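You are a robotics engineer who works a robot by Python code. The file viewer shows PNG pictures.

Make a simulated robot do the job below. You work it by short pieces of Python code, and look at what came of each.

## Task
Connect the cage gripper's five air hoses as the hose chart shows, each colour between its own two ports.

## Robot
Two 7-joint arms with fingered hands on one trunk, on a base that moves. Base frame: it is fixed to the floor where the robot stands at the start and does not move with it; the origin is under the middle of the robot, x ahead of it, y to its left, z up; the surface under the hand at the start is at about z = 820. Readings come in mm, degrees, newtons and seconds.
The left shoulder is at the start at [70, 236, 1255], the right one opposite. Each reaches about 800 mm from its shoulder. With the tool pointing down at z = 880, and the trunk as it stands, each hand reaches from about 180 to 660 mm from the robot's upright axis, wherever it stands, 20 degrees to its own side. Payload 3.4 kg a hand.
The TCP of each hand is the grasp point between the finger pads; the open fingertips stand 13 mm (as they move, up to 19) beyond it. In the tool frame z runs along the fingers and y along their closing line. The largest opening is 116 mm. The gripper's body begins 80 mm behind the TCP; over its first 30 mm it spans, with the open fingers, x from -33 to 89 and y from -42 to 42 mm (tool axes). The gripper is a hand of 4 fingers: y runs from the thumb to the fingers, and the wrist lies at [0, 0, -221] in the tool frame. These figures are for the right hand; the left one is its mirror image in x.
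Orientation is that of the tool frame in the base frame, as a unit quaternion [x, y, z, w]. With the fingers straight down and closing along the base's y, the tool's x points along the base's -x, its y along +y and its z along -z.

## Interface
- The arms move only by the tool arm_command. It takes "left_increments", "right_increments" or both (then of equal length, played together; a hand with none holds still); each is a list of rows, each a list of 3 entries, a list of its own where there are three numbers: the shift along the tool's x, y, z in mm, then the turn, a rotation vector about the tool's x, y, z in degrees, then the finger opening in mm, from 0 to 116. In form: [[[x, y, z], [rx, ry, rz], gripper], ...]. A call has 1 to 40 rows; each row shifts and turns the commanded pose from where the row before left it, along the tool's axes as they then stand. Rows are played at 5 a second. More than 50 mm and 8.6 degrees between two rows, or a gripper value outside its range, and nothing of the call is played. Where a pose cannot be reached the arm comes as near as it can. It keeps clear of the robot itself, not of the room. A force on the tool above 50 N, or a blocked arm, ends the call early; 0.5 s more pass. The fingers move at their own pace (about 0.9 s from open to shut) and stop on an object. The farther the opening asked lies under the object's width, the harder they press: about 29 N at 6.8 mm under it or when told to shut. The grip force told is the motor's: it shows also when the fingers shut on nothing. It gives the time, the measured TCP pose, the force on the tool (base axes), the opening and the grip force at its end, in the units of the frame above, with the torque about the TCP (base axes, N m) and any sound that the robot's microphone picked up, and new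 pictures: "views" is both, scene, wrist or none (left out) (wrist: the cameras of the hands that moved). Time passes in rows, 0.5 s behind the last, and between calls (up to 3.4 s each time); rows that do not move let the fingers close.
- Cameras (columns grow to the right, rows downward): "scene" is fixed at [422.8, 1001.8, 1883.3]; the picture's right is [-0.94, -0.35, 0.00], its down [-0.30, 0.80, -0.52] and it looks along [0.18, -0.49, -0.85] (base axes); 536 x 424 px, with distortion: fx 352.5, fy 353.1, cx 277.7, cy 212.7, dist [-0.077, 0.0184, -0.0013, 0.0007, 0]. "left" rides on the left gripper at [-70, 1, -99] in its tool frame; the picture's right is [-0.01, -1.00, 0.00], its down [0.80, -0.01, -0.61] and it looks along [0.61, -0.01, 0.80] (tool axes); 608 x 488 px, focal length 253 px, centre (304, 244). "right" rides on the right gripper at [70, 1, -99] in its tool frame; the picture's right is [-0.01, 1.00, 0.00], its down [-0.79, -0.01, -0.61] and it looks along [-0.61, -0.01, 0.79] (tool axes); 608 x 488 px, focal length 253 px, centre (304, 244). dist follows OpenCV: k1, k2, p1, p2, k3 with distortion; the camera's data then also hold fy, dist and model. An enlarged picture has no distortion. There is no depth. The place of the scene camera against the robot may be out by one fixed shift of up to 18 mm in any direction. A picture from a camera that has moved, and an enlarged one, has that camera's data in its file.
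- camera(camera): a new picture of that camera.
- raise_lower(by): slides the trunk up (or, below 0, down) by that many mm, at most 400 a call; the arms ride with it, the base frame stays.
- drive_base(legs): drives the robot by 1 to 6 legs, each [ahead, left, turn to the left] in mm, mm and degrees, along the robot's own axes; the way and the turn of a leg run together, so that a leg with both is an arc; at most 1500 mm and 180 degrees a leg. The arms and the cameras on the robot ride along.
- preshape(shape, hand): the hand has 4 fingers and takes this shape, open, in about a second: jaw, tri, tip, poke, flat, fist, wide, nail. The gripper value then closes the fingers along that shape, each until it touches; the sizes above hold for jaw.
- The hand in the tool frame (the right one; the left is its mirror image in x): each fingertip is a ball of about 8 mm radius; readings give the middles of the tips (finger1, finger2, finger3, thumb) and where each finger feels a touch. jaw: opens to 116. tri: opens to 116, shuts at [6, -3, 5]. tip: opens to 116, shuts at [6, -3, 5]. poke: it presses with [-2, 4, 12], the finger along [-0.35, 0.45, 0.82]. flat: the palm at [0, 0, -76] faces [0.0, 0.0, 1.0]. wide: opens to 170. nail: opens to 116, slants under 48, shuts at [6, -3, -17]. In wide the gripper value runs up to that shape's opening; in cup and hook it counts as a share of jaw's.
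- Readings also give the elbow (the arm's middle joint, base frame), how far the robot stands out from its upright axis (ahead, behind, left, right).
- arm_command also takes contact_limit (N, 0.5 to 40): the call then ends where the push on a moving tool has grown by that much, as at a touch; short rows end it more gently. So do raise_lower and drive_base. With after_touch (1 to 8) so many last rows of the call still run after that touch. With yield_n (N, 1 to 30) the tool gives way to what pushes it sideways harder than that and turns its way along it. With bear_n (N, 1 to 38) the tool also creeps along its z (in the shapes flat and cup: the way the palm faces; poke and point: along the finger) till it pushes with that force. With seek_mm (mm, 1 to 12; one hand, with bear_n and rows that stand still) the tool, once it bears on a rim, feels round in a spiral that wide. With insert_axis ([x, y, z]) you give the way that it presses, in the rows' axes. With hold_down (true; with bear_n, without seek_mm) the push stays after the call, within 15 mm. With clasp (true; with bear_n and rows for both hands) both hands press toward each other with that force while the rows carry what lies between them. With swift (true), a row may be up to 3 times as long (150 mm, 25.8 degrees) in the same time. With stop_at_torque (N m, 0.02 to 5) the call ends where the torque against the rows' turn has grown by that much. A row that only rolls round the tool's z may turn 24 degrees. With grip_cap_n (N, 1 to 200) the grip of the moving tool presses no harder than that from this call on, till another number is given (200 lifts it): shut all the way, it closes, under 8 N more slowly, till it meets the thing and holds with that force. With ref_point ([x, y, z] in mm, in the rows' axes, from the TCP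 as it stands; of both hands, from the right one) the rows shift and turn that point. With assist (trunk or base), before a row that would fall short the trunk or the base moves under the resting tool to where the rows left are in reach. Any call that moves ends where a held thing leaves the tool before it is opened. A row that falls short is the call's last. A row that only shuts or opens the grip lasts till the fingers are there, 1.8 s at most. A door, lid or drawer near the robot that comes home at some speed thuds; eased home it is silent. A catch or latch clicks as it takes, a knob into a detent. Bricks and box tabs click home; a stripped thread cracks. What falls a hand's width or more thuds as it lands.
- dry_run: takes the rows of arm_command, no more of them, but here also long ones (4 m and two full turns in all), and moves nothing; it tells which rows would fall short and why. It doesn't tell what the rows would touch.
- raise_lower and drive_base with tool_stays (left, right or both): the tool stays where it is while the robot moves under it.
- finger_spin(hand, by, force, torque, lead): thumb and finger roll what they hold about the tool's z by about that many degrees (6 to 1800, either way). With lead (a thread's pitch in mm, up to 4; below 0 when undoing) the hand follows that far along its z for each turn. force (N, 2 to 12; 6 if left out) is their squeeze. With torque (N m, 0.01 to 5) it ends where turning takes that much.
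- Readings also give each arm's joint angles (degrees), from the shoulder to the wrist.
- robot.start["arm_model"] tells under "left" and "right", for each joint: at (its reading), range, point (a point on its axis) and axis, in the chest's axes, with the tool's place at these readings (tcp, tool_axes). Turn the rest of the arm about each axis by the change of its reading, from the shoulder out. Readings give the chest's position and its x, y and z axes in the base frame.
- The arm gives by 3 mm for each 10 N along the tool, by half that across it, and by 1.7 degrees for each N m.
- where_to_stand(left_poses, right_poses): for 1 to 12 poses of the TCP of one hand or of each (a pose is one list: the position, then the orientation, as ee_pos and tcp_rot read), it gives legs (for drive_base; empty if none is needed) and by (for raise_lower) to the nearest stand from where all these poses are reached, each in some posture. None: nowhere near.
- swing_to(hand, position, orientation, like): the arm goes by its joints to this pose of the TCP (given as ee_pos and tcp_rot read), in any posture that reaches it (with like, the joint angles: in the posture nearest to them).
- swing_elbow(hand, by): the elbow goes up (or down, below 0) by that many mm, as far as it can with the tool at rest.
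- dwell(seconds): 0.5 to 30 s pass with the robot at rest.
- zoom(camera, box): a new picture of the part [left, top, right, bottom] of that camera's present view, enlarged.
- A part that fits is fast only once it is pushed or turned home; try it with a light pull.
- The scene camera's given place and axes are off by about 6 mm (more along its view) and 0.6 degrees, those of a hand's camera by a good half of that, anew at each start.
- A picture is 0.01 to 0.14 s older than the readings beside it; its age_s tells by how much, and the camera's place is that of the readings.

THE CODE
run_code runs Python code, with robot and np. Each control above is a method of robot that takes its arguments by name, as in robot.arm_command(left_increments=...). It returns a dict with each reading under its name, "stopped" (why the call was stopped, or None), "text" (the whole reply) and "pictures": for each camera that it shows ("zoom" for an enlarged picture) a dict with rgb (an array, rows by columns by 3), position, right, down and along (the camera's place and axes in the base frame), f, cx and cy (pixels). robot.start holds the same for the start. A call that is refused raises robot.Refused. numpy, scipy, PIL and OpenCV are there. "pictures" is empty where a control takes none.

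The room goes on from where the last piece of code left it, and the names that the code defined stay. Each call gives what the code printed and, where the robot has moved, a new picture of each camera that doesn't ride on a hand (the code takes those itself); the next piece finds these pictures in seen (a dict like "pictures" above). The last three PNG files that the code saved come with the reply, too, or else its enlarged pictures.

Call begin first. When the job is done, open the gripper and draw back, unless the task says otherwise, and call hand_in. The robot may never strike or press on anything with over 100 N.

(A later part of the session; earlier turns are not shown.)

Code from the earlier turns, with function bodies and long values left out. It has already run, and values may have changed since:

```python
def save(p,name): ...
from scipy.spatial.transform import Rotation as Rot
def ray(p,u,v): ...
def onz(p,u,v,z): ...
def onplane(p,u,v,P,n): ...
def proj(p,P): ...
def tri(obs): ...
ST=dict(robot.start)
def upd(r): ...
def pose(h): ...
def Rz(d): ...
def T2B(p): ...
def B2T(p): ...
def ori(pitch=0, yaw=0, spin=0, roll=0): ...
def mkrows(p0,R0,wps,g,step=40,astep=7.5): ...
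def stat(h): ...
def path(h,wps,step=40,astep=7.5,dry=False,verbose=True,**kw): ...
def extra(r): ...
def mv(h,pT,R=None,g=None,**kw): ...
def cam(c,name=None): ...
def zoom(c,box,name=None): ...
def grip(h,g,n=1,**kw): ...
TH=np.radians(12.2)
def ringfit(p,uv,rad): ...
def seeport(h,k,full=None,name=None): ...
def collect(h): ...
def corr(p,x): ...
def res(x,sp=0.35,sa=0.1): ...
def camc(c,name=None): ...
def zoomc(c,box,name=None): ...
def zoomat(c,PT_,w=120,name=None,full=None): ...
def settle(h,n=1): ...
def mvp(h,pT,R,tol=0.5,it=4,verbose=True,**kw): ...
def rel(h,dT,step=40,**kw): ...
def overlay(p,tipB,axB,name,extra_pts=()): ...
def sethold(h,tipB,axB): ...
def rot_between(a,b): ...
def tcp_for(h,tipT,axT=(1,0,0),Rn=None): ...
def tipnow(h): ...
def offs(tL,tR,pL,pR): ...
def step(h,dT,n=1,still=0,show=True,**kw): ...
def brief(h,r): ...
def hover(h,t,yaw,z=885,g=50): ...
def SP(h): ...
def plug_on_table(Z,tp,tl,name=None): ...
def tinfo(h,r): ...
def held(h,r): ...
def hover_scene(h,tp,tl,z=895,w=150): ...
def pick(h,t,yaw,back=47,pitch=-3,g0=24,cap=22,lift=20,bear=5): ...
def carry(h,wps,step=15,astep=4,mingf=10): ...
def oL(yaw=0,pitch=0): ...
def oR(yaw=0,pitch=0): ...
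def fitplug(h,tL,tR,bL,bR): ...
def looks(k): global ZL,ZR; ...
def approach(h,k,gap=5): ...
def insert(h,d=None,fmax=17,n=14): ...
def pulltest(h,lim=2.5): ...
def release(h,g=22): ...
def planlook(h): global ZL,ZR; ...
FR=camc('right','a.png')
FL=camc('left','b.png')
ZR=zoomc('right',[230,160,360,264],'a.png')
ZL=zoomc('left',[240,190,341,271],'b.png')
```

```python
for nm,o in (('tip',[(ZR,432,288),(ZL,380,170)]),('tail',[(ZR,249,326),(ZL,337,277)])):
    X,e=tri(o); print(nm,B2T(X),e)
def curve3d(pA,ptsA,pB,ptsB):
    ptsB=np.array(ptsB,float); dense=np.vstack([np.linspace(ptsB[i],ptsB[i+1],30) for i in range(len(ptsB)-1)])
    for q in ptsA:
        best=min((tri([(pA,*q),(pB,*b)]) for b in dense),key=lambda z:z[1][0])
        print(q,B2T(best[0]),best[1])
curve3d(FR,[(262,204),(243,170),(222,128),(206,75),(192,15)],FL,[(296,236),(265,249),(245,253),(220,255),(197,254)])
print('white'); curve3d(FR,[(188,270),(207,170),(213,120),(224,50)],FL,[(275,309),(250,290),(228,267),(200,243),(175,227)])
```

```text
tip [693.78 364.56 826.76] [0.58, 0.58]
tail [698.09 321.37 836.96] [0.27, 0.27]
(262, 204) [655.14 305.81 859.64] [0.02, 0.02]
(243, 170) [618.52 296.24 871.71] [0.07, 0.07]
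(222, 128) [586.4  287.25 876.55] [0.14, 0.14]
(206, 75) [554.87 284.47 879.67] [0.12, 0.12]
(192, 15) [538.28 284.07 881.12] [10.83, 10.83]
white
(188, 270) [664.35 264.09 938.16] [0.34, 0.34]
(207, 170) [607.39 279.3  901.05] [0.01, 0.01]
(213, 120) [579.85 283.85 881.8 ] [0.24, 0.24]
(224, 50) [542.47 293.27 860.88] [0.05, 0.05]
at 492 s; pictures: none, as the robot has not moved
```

```python
h='right'
tipT=np.array([693.8,364.6,826.8]); tailT=np.array([698.1,321.4,837.0]); aT=(tipT-tailT)/np.linalg.norm(tipT-tailT)
Pp=tipT-30*aT; print(Pp,aT)
def frameT(xT,zT):
    x=np.array(xT,float);x/=np.linalg.norm(x); z=np.array(zT,float); z-=x*(z@x); z/=np.linalg.norm(z)
    return Rz(np.degrees(TH))*Rot.from_matrix(np.array([x,np.cross(z,x),z]).T)
Rg=frameT([-0.02,0.98,-0.18],[np.sin(np.radians(6)),0,-1])
pg=Pp+[-6,0,-1]-B2T(Rg.apply([19,0,4.7])); print(pg)
for c in ([-33,42,-80],[-33,-42,-80],[33,42,-110],[33,-42,-110],[-33,42,-110],[-33,-42,-110],[89,0,-80],[89,0,-110],[0,48,-170],[0,-48,-170]): print(c,pg+B2T(Rg.apply(c)))
mv(h,[620,330,1000],oR(-45,0),g=30,verbose=False)
mv(h,[640,pg[1],985],Rg,g=30)
mv(h,[670,pg[1],930],Rg,step=10,contact_limit=4)
FL=camc('left','b.png'); FR=camc('right','a.png')
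```

```text
[696.69 335.54 833.66] [-0.1   0.97 -0.23]
[690.56 317.69 840.69]
[-33, 42, -80] [724.22 301.08 929.26]
[-33, -42, -80] [640.74 297.78 920.53]
[33, 42, -110] [719.62 371.31 946.68]
[33, -42, -110] [636.14 368.   937.95]
[-33, 42, -110] [720.94 306.41 958.6 ]
[-33, -42, -110] [637.46 303.1  949.87]
[89, 0, -80] [680.03 419.4  902.86]
[89, 0, -110] [676.76 424.72 932.2 ]
[0, 48, -170] [ 719.69  349.74 1011.95]
[0, -48, -170] [ 624.28  345.96 1001.97]
right T [639.91 317.34 985.6 ] gap 29.4 gf 0.0 F_T [-0.85  0.8   1.1 ] tq [0.03 0.01 0.01] j [ 80.  22. -88.  91.  71. -96.  67.] stop None t 495.7
   err [-0.09 -0.35  0.6 ] ang 0.23
   > right joints allow a turn about the tool's z of: [110.0, -240.0]
right T [670.41 316.88 930.4 ] gap 29.4 gf 0.0 F_T [ 0.   0.  -0.6] tq [-0.02 -0.04 -0.02] j [ 75.  18. -90.  79.  66. -89.  62.] stop None t 498.7
   err [ 0.41 -0.81  0.4 ] ang 0.42
   > right joints allow a turn about the tool's z of: [150.0, -230.0]
at 499 s; pictures: scene, b.png, a.png
```

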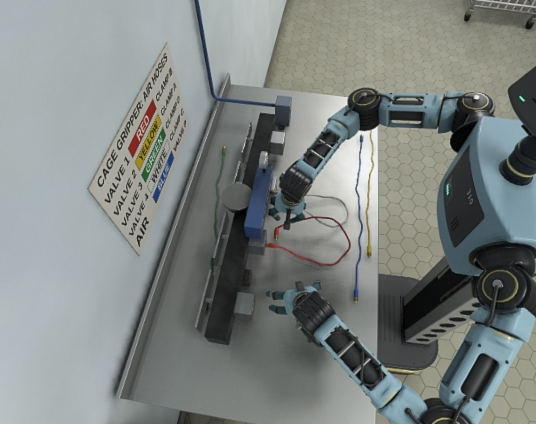

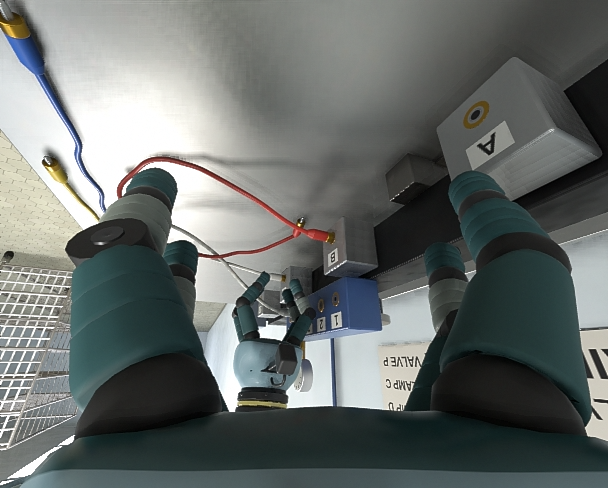

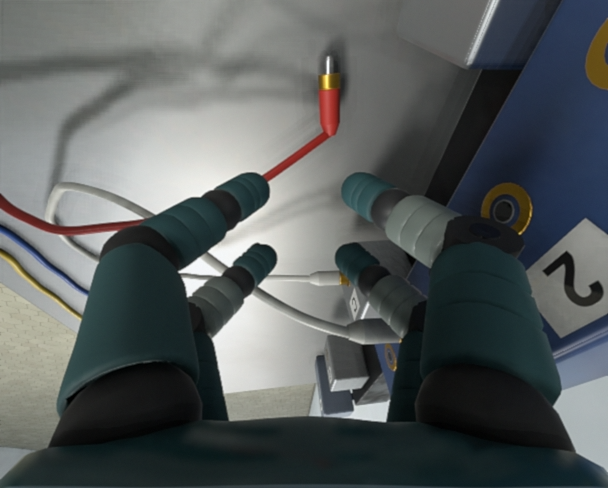

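```python
r=step(h,[-12,0,0],2,0,show=False)
Za=zoomc('left',[190,200,350,328],'a.png')
r=step(h,[0,0,-68],10,2,contact_limit=4,show=False); tinfo(h,r)
Zb=zoomc('left',[190,200,350,328],'b.png')
FR=camc('right','c.png')
```

```text
[658.47 319.87 863.6 ] F [ 0.09  0.18 -0.03] gf 0.1 [] None
     None [[19.0, 22.6, 4.7], [-19.2, 21.3, 4.8], [-18.9, -22.0, 5.4], [19.9, -22.5, 5.1]] 29.4
at 503 s; pictures: scene, a.png, b.png, c.png
```

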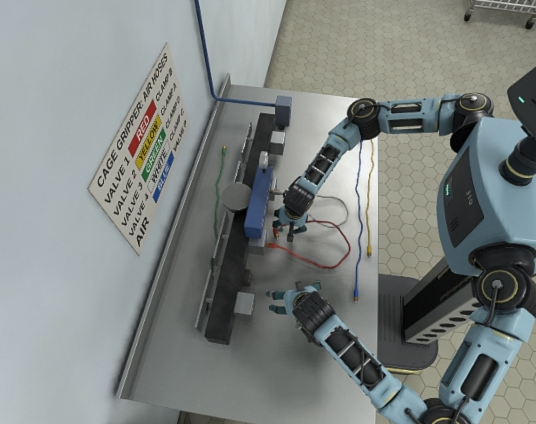

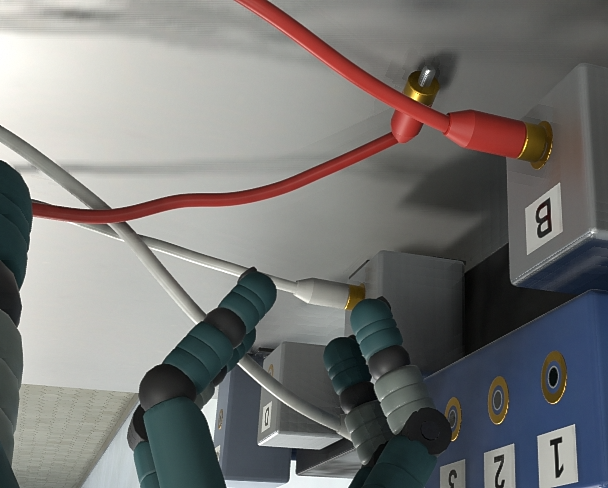

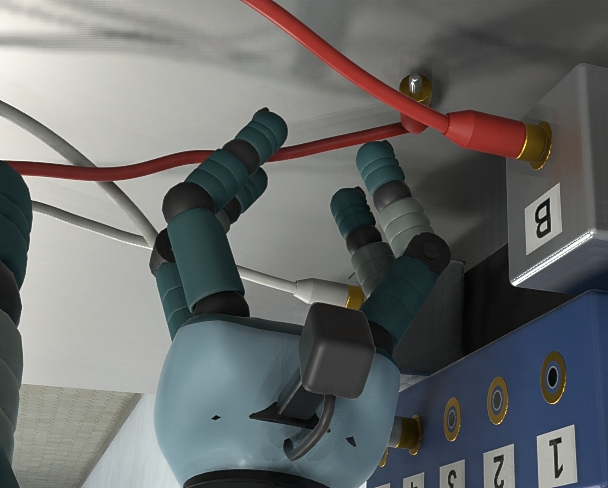

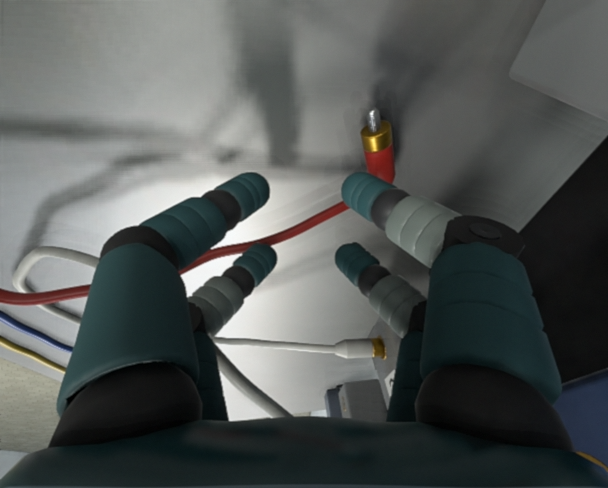

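```python
r=step(h,[-5,10,70],7,0,contact_limit=5,show=False); tinfo(h,r)
r=step(h,[-30,10,50],3,0,show=False)
mv(h,[590,345,975],oR(0,-8),g=70,verbose=False); settle(h,2)
FR=camc('right','a.png')
ZL=zoomc('left',[190,200,350,328],'b.png')
```

```text
[652.99 328.63 930.6 ] F [-0.22 -0.57 -0.2 ] gf 0.0 [] None
     None [[19.0, 22.6, 4.7], [-19.2, 21.3, 4.8], [-18.9, -22.0, 5.4], [19.9, -22.5, 5.1]] 29.4
at 511 s; pictures: scene, a.png, b.png
```

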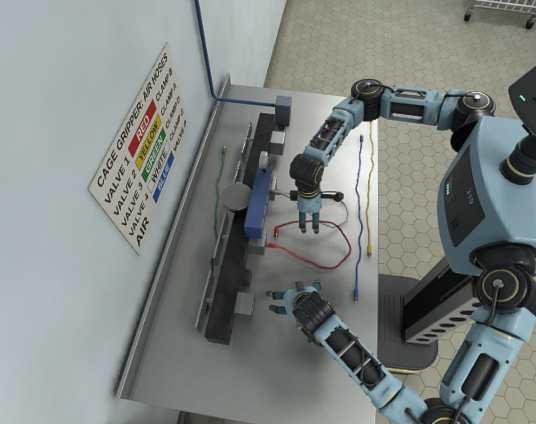

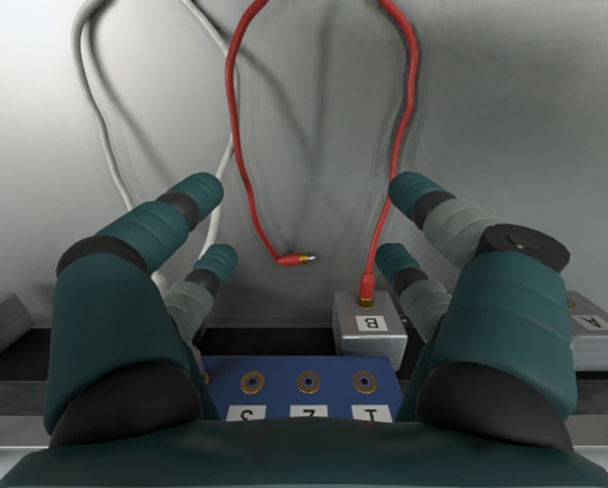

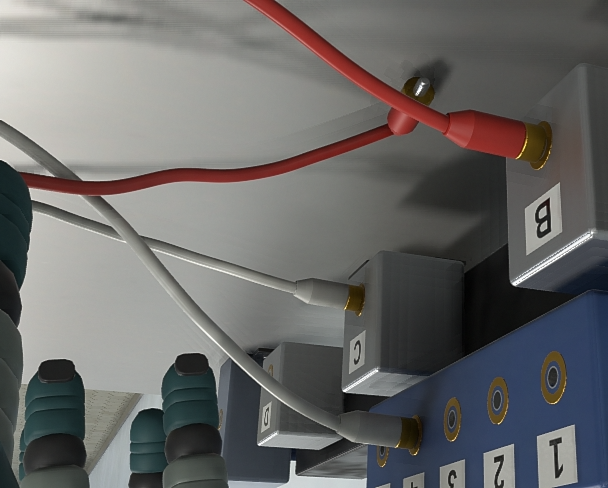

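```python
for nm,o in (('tip',[(FR,316,258),(ZL,421,88)]),('tail',[(FR,276,262),(ZL,397,126)])):
    X,e=tri(o); print(nm,B2T(X),e)
curve3d(FR,[(264,238),(254,215),(249,190),(241,160),(235,130),(232,100),(230,70)],ZL,[(392,129),(300,161),(265,172),(235,176),(180,174),(150,179),(110,188),(70,187),(30,181)])
print('B strand')
curve3d(FR,[(372,255),(381,220),(392,180),(400,130),(410,90)],camc('left'),[(306,231),(290,223),(270,208),(240,187),(205,168),(175,160),(150,162),(130,175)])
```

```text
tip [692.9  357.54 831.95] [0.79, 0.79]
tail [700.16 311.02 826.91] [1.72, 1.72]
(264, 238) [660.62 302.87 845.69] [0.03, 0.03]
(254, 215) [629.98 297.84 857.99] [0.05, 0.05]
(249, 190) [605.28 296.58 861.23] [0.02, 0.02]
(241, 160) [578.01 295.36 871.67] [0.12, 0.12]
(235, 130) [556.65 293.97 873.04] [0.13, 0.13]
(232, 100) [543.13 294.33 873.14] [5.82, 5.82]
(230, 70) [534.69 296.62 875.53] [14.44, 14.44]
B strand
(372, 255) [667.18 409.31 869.48] [0.08, 0.08]
(381, 220) [635.2  416.21 859.15] [0.15, 0.15]
(392, 180) [600.76 424.59 847.2 ] [0.33, 0.33]
(400, 130) [560.83 428.97 834.38] [0.28, 0.28]
(410, 90) [530.65 432.8  831.76] [0.17, 0.17]
at 511 s; pictures: none, as the robot has not moved
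```

```python
Rg=frameT([-0.98,-0.04,0.2],[0,-np.sin(np.radians(28)),-np.cos(np.radians(28))])
Pc=np.array([611,296.8,861.5])
pg=Pc-B2T(Rg.apply([0,0,3.5])); zT=B2T(Rg.apply([0,0,1.]))
mv(h,pg-zT*90,Rg,g=26,verbose=False)
mvp(h,pg-zT*30,Rg,tol=1,it=2,step=15)
FR=camc('right','a.png')
r=mv(h,pg,Rg,step=6,contact_limit=4); settle(h,2)
FR=camc('right','b.png'); ZL=zoomc('left',[190,200,350,328],'c.png')
```

```text
right T [615.8  311.81 890.  ] gap 25.8 gf 0.0 F_T [-0.28 -0.35  0.  ] tq [ 0.02  0.01 -0.02] j [  74.    1. -100.   58.   76. -103.  -34.] stop None t 514.5
   err [-0.44 -1.13 -0.38] 0.31 iters 2
right T [612.15 299.19 865.6 ] gap 25.8 gf 0.0 F_T [ 0.   0.  -0.2] tq [ 0.02 -0.05  0.03] j [  73.    3. -103.   60.   75.  -99.  -34.] stop None t 516.2
   err [0.6  0.71 1.08] ang 0.58
   > right joints allow a turn about the tool's z of: [210.0, -130.0]
at 517 s; pictures: scene, a.png, b.png, c.png
```

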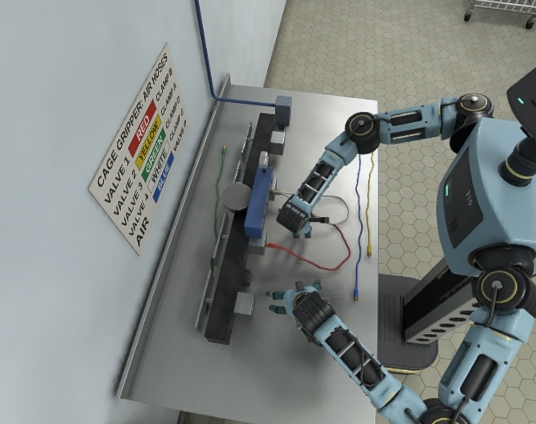

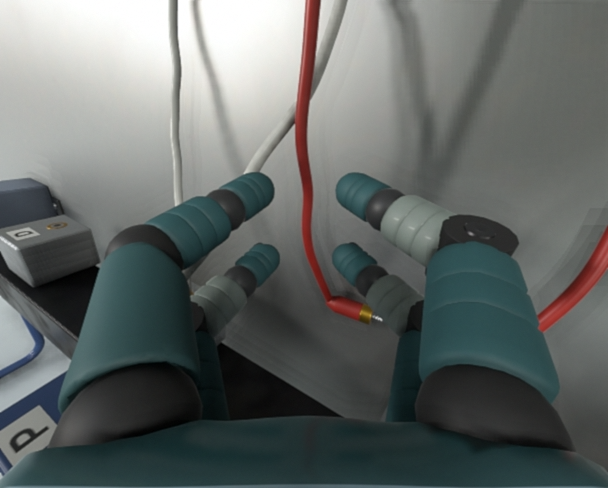

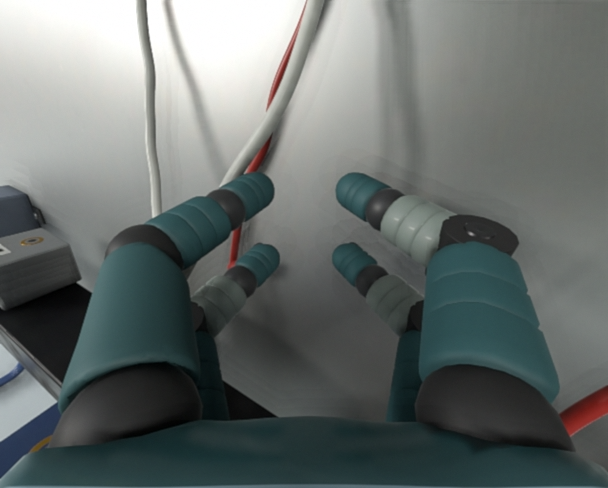

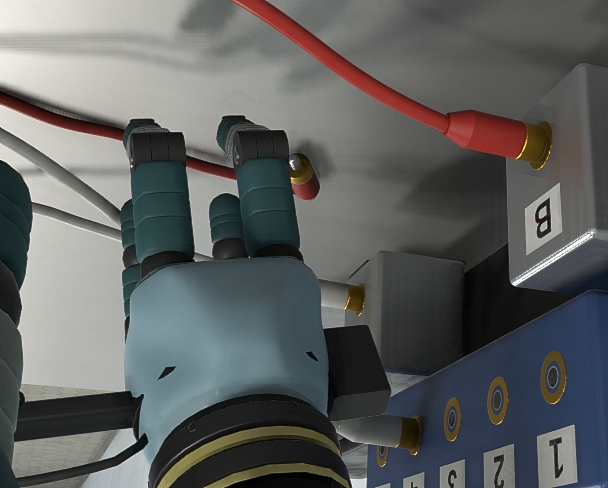

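```python
mv(h,pg-zT*90,Rg,step=10,verbose=False)
mv(h,[590,335,985],oR(0,-8),g=90,verbose=False); settle(h,3)
FR=camc('right','a.png')
ZL=zoomc('left',[170,190,350,334],'b.png')
```

```text
at 521 s; pictures: scene, a.png, b.png
```

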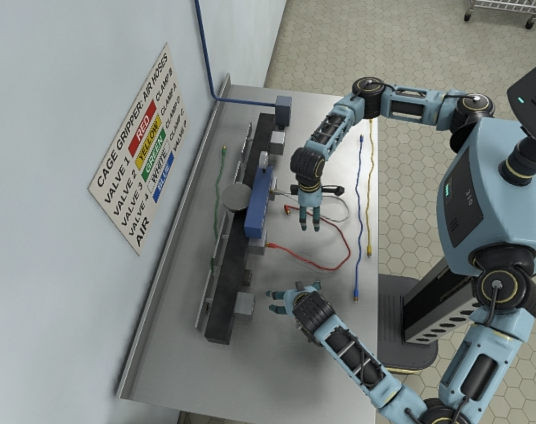

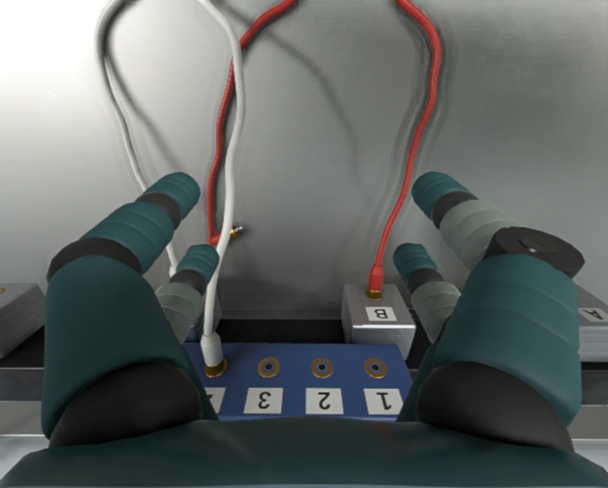

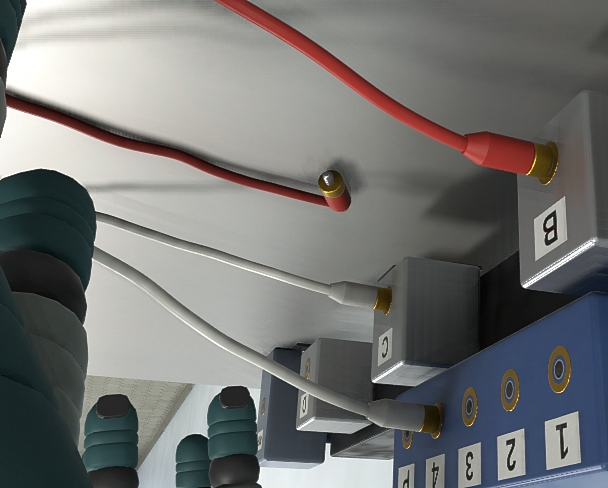

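```python
mv('right',[560,150,1050],oR(40,10),g=116,verbose=False)
h='left'
mv(h,[560,480,980],oL(-20,0),g=30,verbose=False)
mv(h,[535,375,930],oL(0,0),g=30,verbose=False); settle(h,2)
FL=camc('left','a.png')
print([B2T(onz(FL,*q,824)) for q in ((304,20),(304,100),(304,200))])
FR=camc('right','b.png')
zoom('scene',[260,170,400,300],'c.png')
```

```text
[array([456.52, 366.71, 824.  ]), array([498.73, 367.42, 824.  ]), array([576.93, 368.73, 824.  ])]
at 528 s; pictures: scene, a.png, b.png, c.png
```

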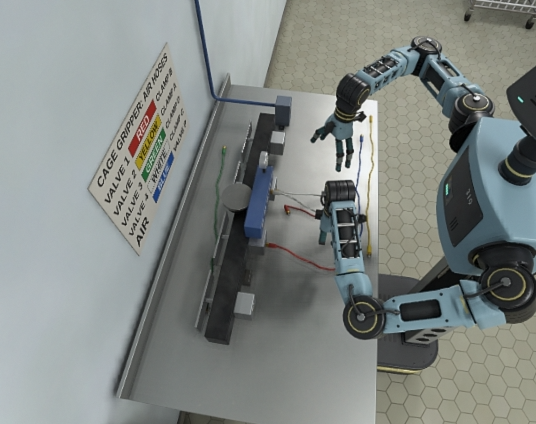

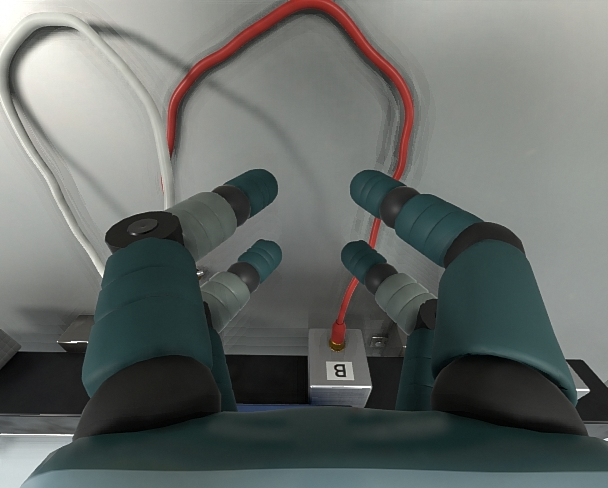

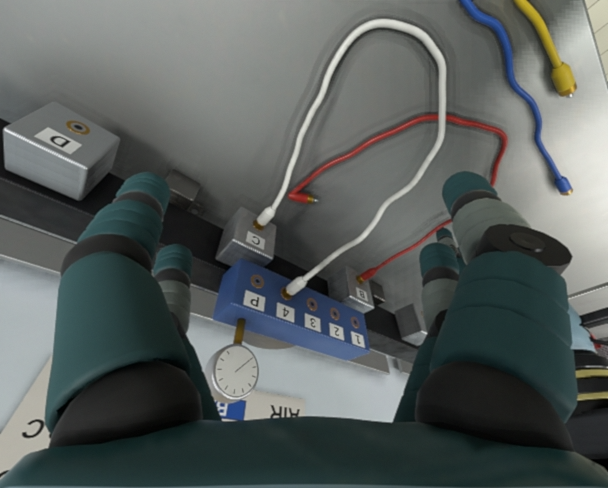

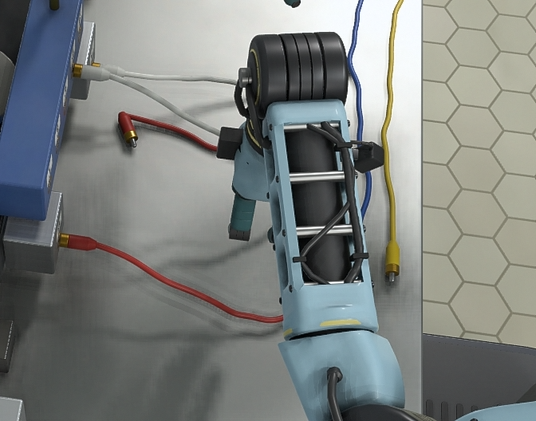

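```python
mv(h,[538,380,850],oL(0,0),step=15,verbose=False)
mvp(h,[538,380,837],oL(0,0),step=4,it=2,contact_limit=4)
r=mv(h,[545,540,837],oL(0,0),step=8,contact_limit=5); tinfo(h,r)
FL=camc('left','a.png'); FR=camc('right','b.png')
```

```text
left T [537.83 379.41 836.3 ] gap 29.8 gf 0.1 F_T [ 0.53  0.09 -0.2 ] tq [-0.01  0.   -0.01] j [ 51.  13. -81.  90.  52. -88. -17.] stop None t 531.9
   err [-0.17 -0.59 -0.7 ] 0.16 iters 2
left T [542.17 482.32 835.7 ] gap 31.5 gf 0.0 F_T [-0.07 -1.73  0.8 ] tq [ 0.03  0.01 -0.07] j [ 49.  33. -78. 103.  54. -85. -24.] stop stopped in row 15 (left hand): the force on the tool changed by as much as was asked; the commanded pose now lies on the row's line, as far along as the tool got t 537.0
   err [ -2.83 -57.68  -1.3 ] ang 0.7
   > left joints allow a turn about the tool's z of: [160.0, -240.0]
   > stopped in row 15 (left hand): the force on the tool changed by as much as was asked; the commanded pose now lies on the row's line, as far along as the tool got
[542.17 482.32 835.7 ] F [-0.07 -1.73  0.8 ] gf 0.0 [] stopped in row 15 (left hand): the force on the tool changed by as much as was asked; the commanded pose now lies on the row's line, as far along as the tool got
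     None [[-19.6, 22.1, 5.0], [18.5, 23.5, 5.3], [18.4, -27.8, 5.0], [-17.4, -23.5, 4.0]] 31.5
at 538 s; pictures: scene, a.png, b.png
```

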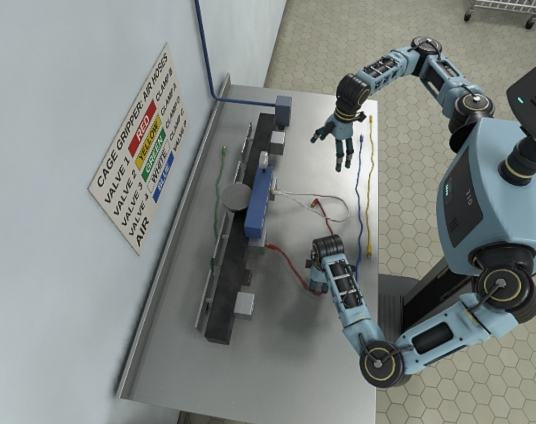

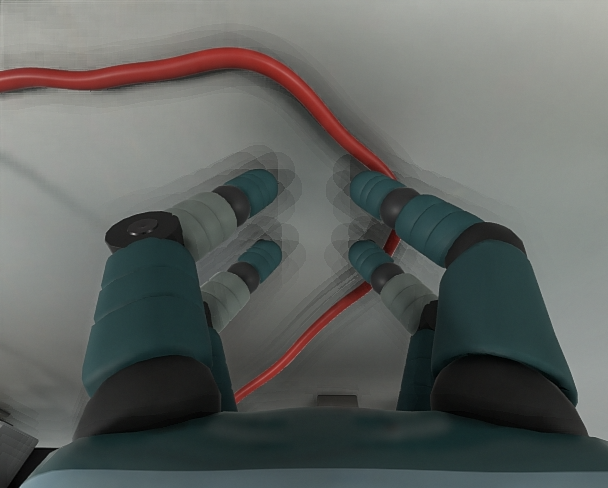

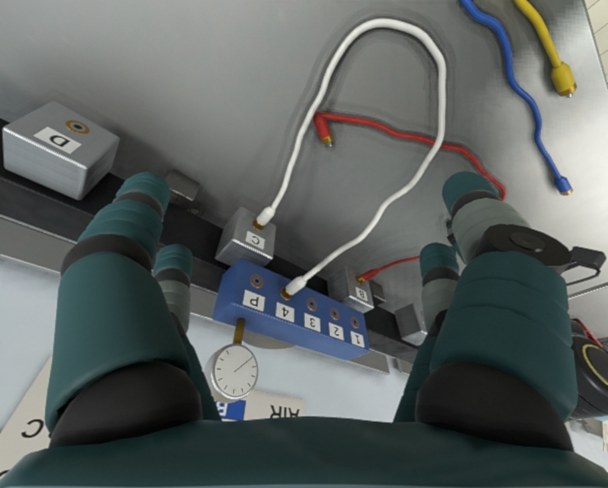

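```python
step(h,[0,-12,3],3,0,show=False)
step(h,[0,0,60],3,0,show=False)
mv(h,[590,455,950],oL(-30,0),g=70,verbose=False); settle(h,3)
mv('right',[600,200,1010],oR(70,18),verbose=False); settle('right',2)
FL=camc('left','a.png'); ZR=zoomat('right',[620,440,850],220,'b.png')
```

```text
at 547 s; pictures: scene, a.png, b.png
```

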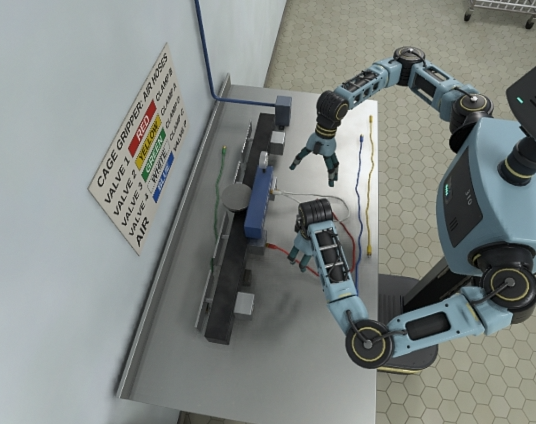

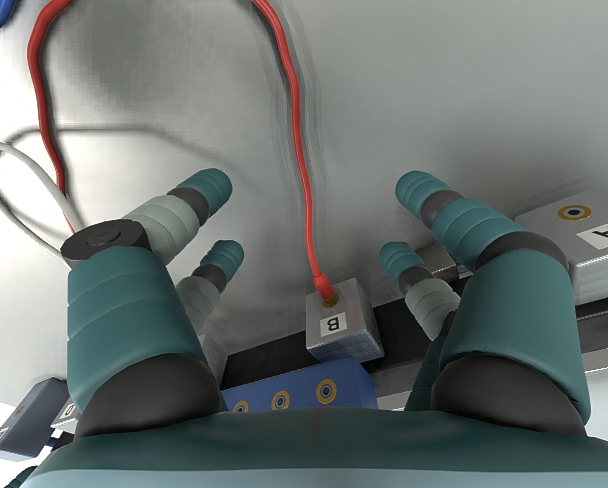

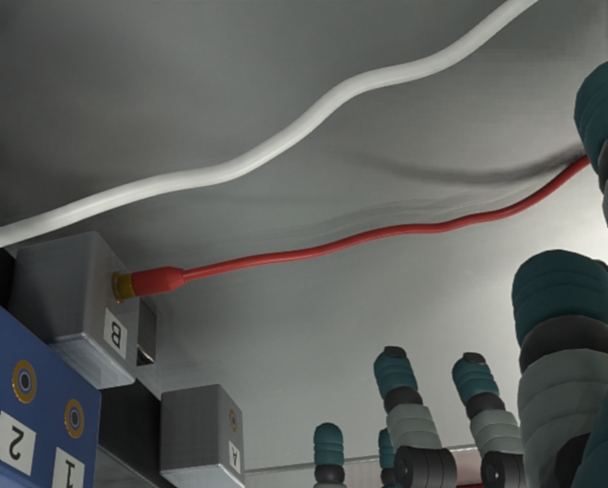

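```python
curve3d(FL,[(317,272),(311,245),(308,210),(304,180),(299,150),(296,110),(294,80),(281,45),(265,8)],ZR,[(185,276),(250,261),(310,253),(370,235),(405,229),(440,228),(470,220),(510,211),(550,188),(585,160)])
print([B2T(onz(FL,*q,824)) for q in ((265,8),(60,0),(35,50),(45,130),(62,190))])
```

```text
(317, 272) [679.46 411.99 874.03] [0.11, 0.11]
(311, 245) [652.89 420.09 867.69] [0.24, 0.24]
(308, 210) [624.84 432.94 860.42] [0.12, 0.12]
(304, 180) [602.82 441.53 853.44] [0.0, 0.0]
(299, 150) [582.52 448.67 846.37] [0.06, 0.06]
(296, 110) [558.32 460.07 840.69] [0.11, 0.11]
(294, 80) [542.24 467.96 837.46] [0.04, 0.04]
(281, 45) [521.75 470.28 834.64] [0.05, 0.05]
(265, 8) [501.63 471.22 831.15] [0.03, 0.03]
[array([500.58, 470.84, 824.  ]), array([433.46, 360.34, 824.  ]), array([439.37, 320.02, 824.  ]), array([471.86, 272.17, 824.  ]), array([509.62, 230.97, 824.  ])]
at 547 s; pictures: none, as the robot has not moved
```

```python
R=oL(-22,0)
mv(h,[618,435.5,900],R,g=44,verbose=False)
mvp(h,[618,435.5,841],R,step=10,it=2,tol=1)
r=grip(h,0,6,grip_cap_n=10); tinfo(h,r)
ZR=zoomat('right',[620,440,850],160,'b.png')
r=mv(h,[570,465,880],oL(-22,0),step=8,contact_limit=4); 
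r=mv(h,[540,520,930],oL(-10,0),step=8,contact_limit=4)
FL=camc('left','a.png'); FR=camc('right','c.png')
```

```text
left T [618.31 434.14 840.6 ] gap 43.2 gf 0.1 F_T [ 0.74 -0.36  0.3 ] tq [-0.   -0.01  0.01] j [ 56.  17. -78.  78.  58. -84. -53.] stop None t 550.0
   err [ 0.31 -1.36 -0.4 ] 0.18 iters 1
[618.33 434.24 840.7 ] F [-0.11  0.01  0.12] gf 10.1 [] None
     None [[-18.9, 8.1, 6.1], [19.1, 6.7, 5.2], [19.2, -5.6, 4.4], [-18.0, -2.8, 5.2]] 0.1
left T [570.56 465.03 879.8 ] gap 0.1 gf 10.2 F_T [-0.38  0.59 -0.1 ] tq [-0.   -0.01  0.01] j [ 56.  29. -78. 100.  61. -89. -45.] stop None t 556.9
   err [ 0.56  0.03 -0.2 ] ang 0.18
   > left joints allow a turn about the tool's z of: [130.0, -260.0]
left T [547.66 507.73 918.9 ] gap 0.1 gf 10.7 F_T [ 1.04 -1.35 -0.5 ] tq [0.03 0.01 0.02] j [ 56.  39. -74. 113.  63. -94. -34.] stop stopped in row 10 (left hand): the force on the tool changed by as much as was asked; the commanded pose now lies on the row's line, as far along as the tool got t 560.3
   err [  7.66 -12.27 -11.1 ] ang 2.45
   > left joints allow a turn about the tool's z of: [140.0, -220.0]
   > stopped in row 10 (left hand): the force on the tool changed by as much as was asked; the commanded pose now lies on the row's line, as far along as the tool got
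at 561 s; pictures: scene, b.png, a.png, c.png
```

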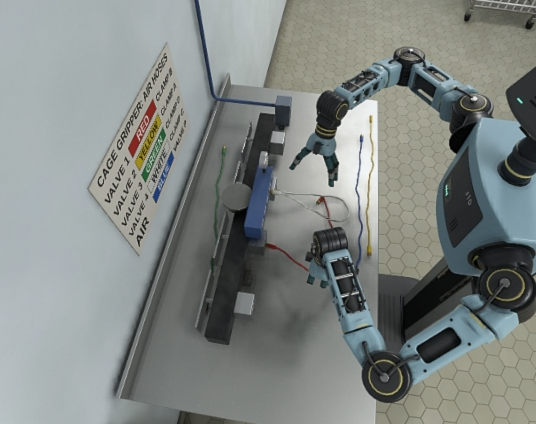

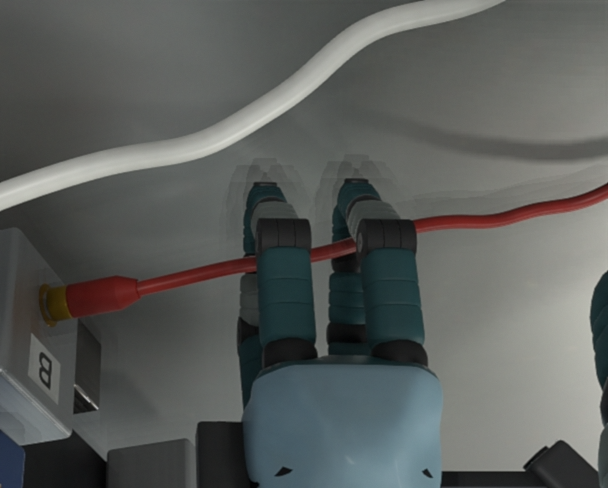

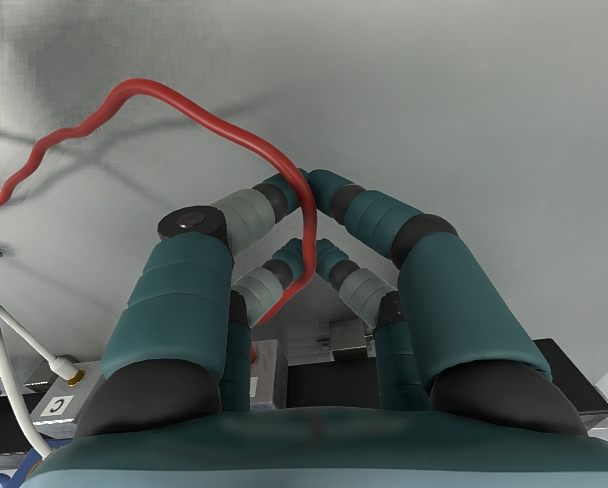

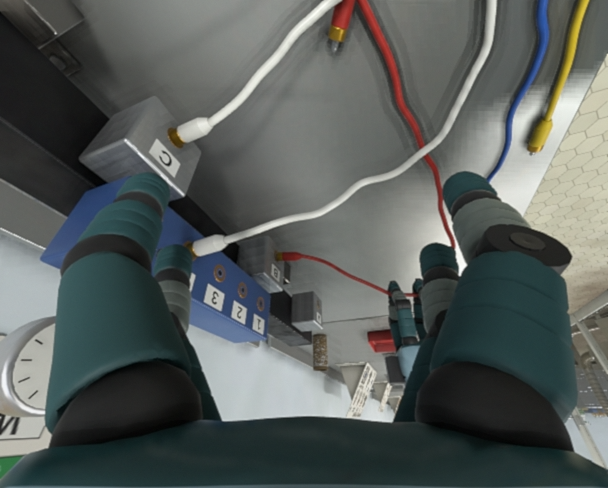

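```python
pts=[(540,525,925),(532,542,932),(524,560,940),(517,578,948),(512,596,956),(508,614,964)]
for i,p in enumerate(pts):
    mv(h,p,oL(-35 if i else -25,0),step=7,astep=4,verbose=False); r=settle(h,3); f,s=brief(h,r)
    if np.linalg.norm(f)>4: break
FL=camc('left','a.png'); FR=camc('right','c.png')
```

```text
[541.07 524.09 923.3 ] F [ 1.86 -1.82  0.36] gf 10.2 [] None
[530.04 542.13 933.9 ] F [ 1.52 -1.5  -1.06] gf 10.1 [] None
[523.43 559.83 937.6 ] F [ 0.54 -0.95 -0.46] gf 9.4 [] None
[518.66 577.54 950.4 ] F [ 2.04 -2.11 -0.11] gf 9.9 [] None
[510.22 597.16 955.2 ] F [ 1.13 -1.38 -1.03] gf 9.8 [] None
[509.58 612.65 963.  ] F [ 3.55 -4.8  -2.68] gf 10.2 [] None
at 576 s; pictures: scene, a.png, c.png
```

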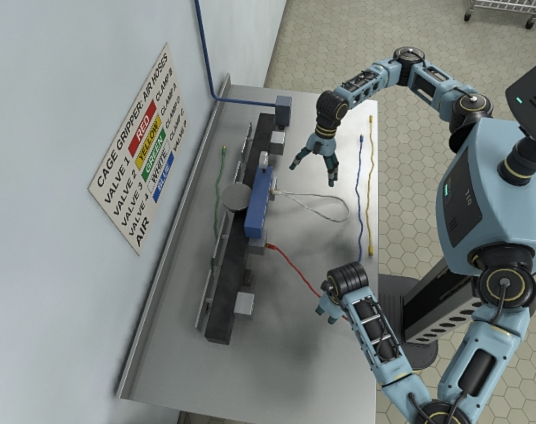

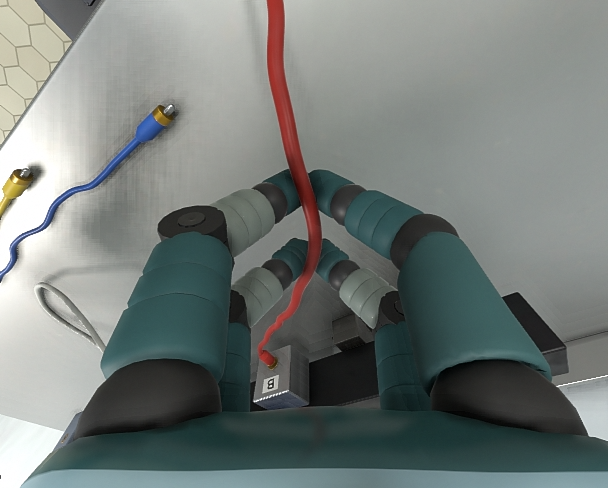

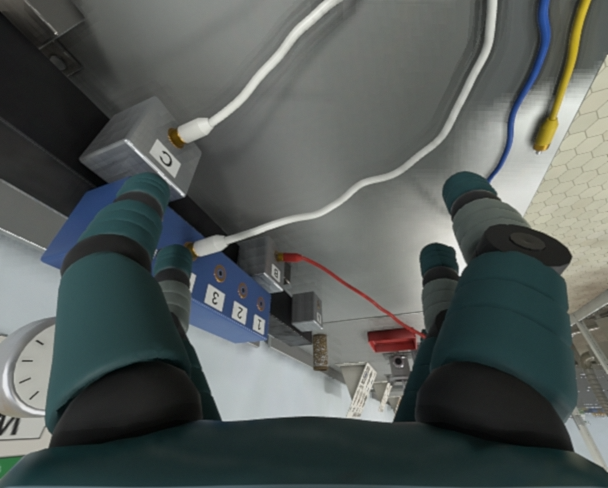

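```python
r=step(h,[9,-10,-5],2,3,show=False); brief(h,r)
mv('right',[560,250,1030],oR(105,25),verbose=False); settle('right',2)
FR=camc('right','a.png')
zoom('scene',[280,250,440,410],'c.png')
```

```text
[516.7  603.95 959.  ] F [ 0.38 -0.73 -0.33] gf 10.0 [] None
at 581 s; pictures: scene, a.png, c.png
```

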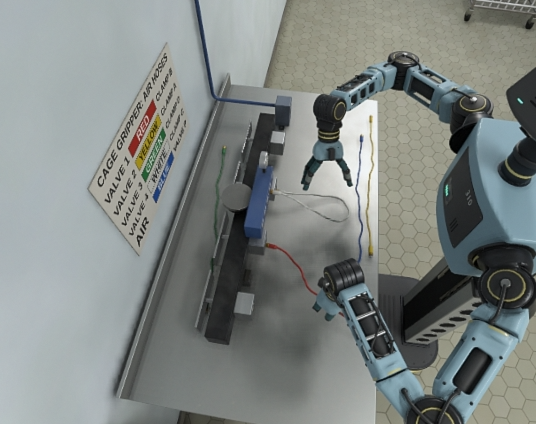

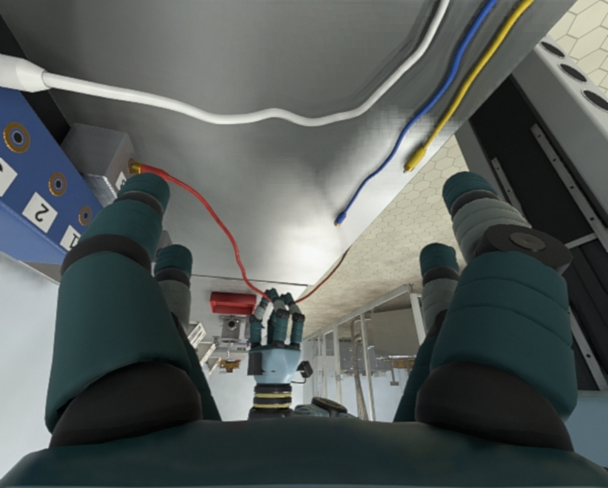

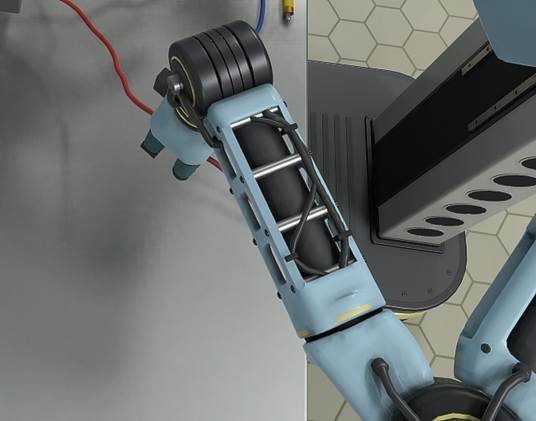

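```python
ZR=zoomc('right',[270,210,400,314],'a.png')
for p,y in (((535,590,1000),-40),((560,590,1040),-55),((590,600,1050),-75)):
    mv(h,p,oL(y,0),step=8,astep=3,verbose=False); r=settle(h,3); f,s=brief(h,r)
    if np.linalg.norm(f)>4: break
FR=camc('right','b.png'); FL=camc('left','c.png')
```

```text
[ 537.6   589.91 1000.7 ] F [-0.02 -0.14 -0.59] gf 9.9 [] None
[ 558.47  588.47 1037.8 ] F [ 1.06 -1.63 -2.2 ] gf 9.7 [] None
[ 590.04  600.57 1050.4 ] F [ 1.09 -2.58 -3.16] gf 10.6 [] None
at 589 s; pictures: scene, a.png, b.png, c.png
```

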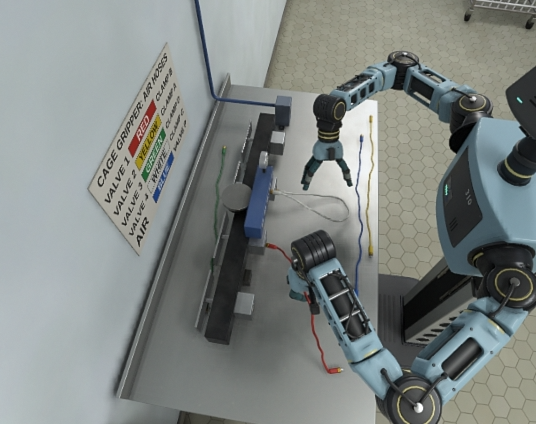

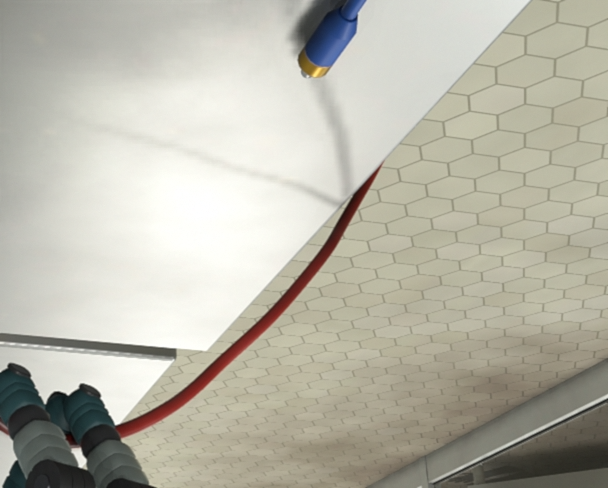

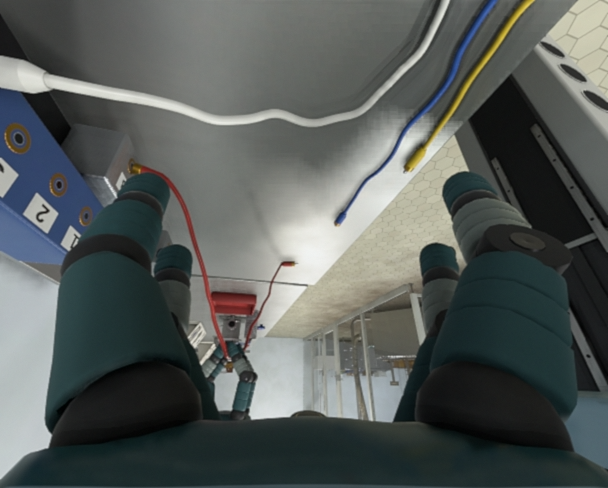

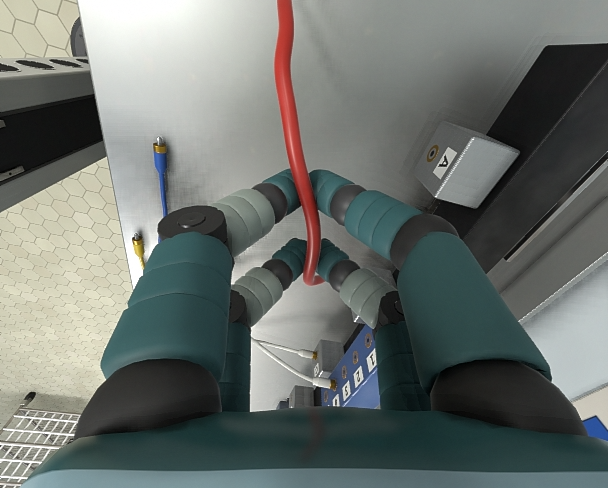

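```python
for p,y in (((590,560,1010),-80),((585,530,950),-85),((580,520,890),-85),((575,520,850),-85)):
    mv(h,p,oL(y,0),step=10,astep=3,verbose=False); r=settle(h,2); f,s=brief(h,r)
FR=camc('right','b.png')
grip(h,50,3)
step(h,[0,0,100],5,0,show=False)
mv(h,[620,560,1060],oL(-30,0),verbose=False)
zoom('scene',[260,220,400,410],'c.png')
```

```text
[ 590.67  559.92 1010.  ] F [-0.21  0.17 -0.2 ] gf 10.0 [] None
[583.78 530.92 950.8 ] F [-0.04  0.37  0.11] gf 9.7 [] None
[581.22 519.1  888.4 ] F [-0.24  0.21 -0.04] gf 9.7 [] None
[575.33 521.19 851.6 ] F [-0.58 -0.06 -0.54] gf 9.6 [] None
at 604 s; pictures: scene, b.png, c.png
```

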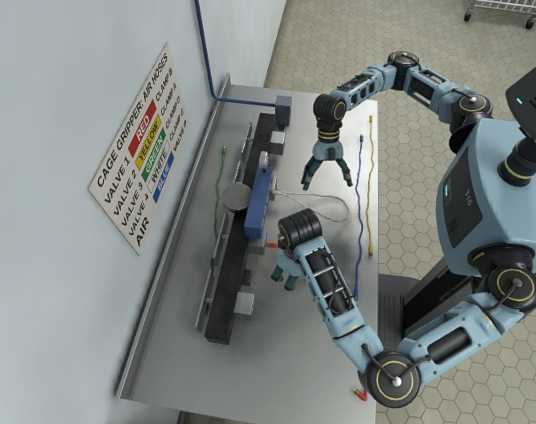

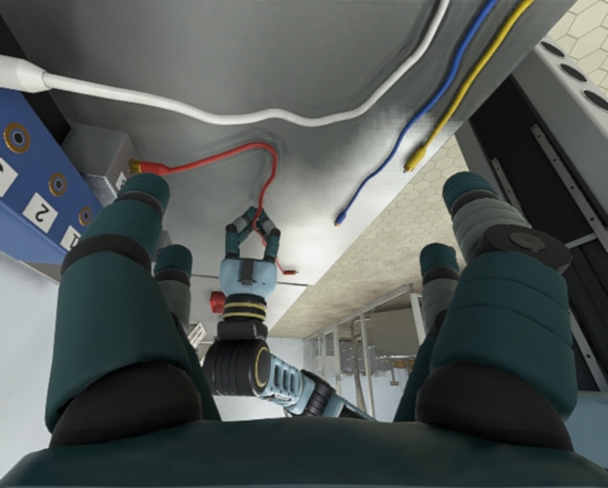

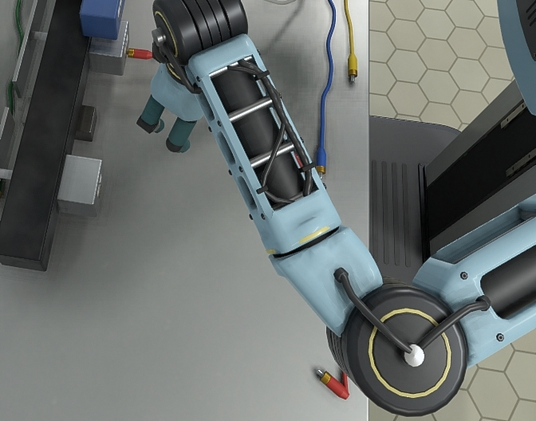

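```python
mv(h,[470,760,1000],oL(-20,0),g=70,verbose=False)
Z=hover_scene('left',(353,389),(366,400),z=930,w=220)
```

```text
[416.5  784.44 827.  ] -32.33624301717116
left T [386.54 805.92 927.2 ] gap 49.5 gf 0.1 F_T [ 0.02 -1.33 -0.8 ] tq [-0.02  0.02 -0.01] j [ 53. 115. -86. 136.  78. -58. -98.] stop None t 609.7
   err [ 2.15  1.15 -2.8 ] ang 0.12
   > left joints allow a turn about the tool's z of: [70.0, -270.0]
at 610 s; pictures: scene, a.png, b.png
```

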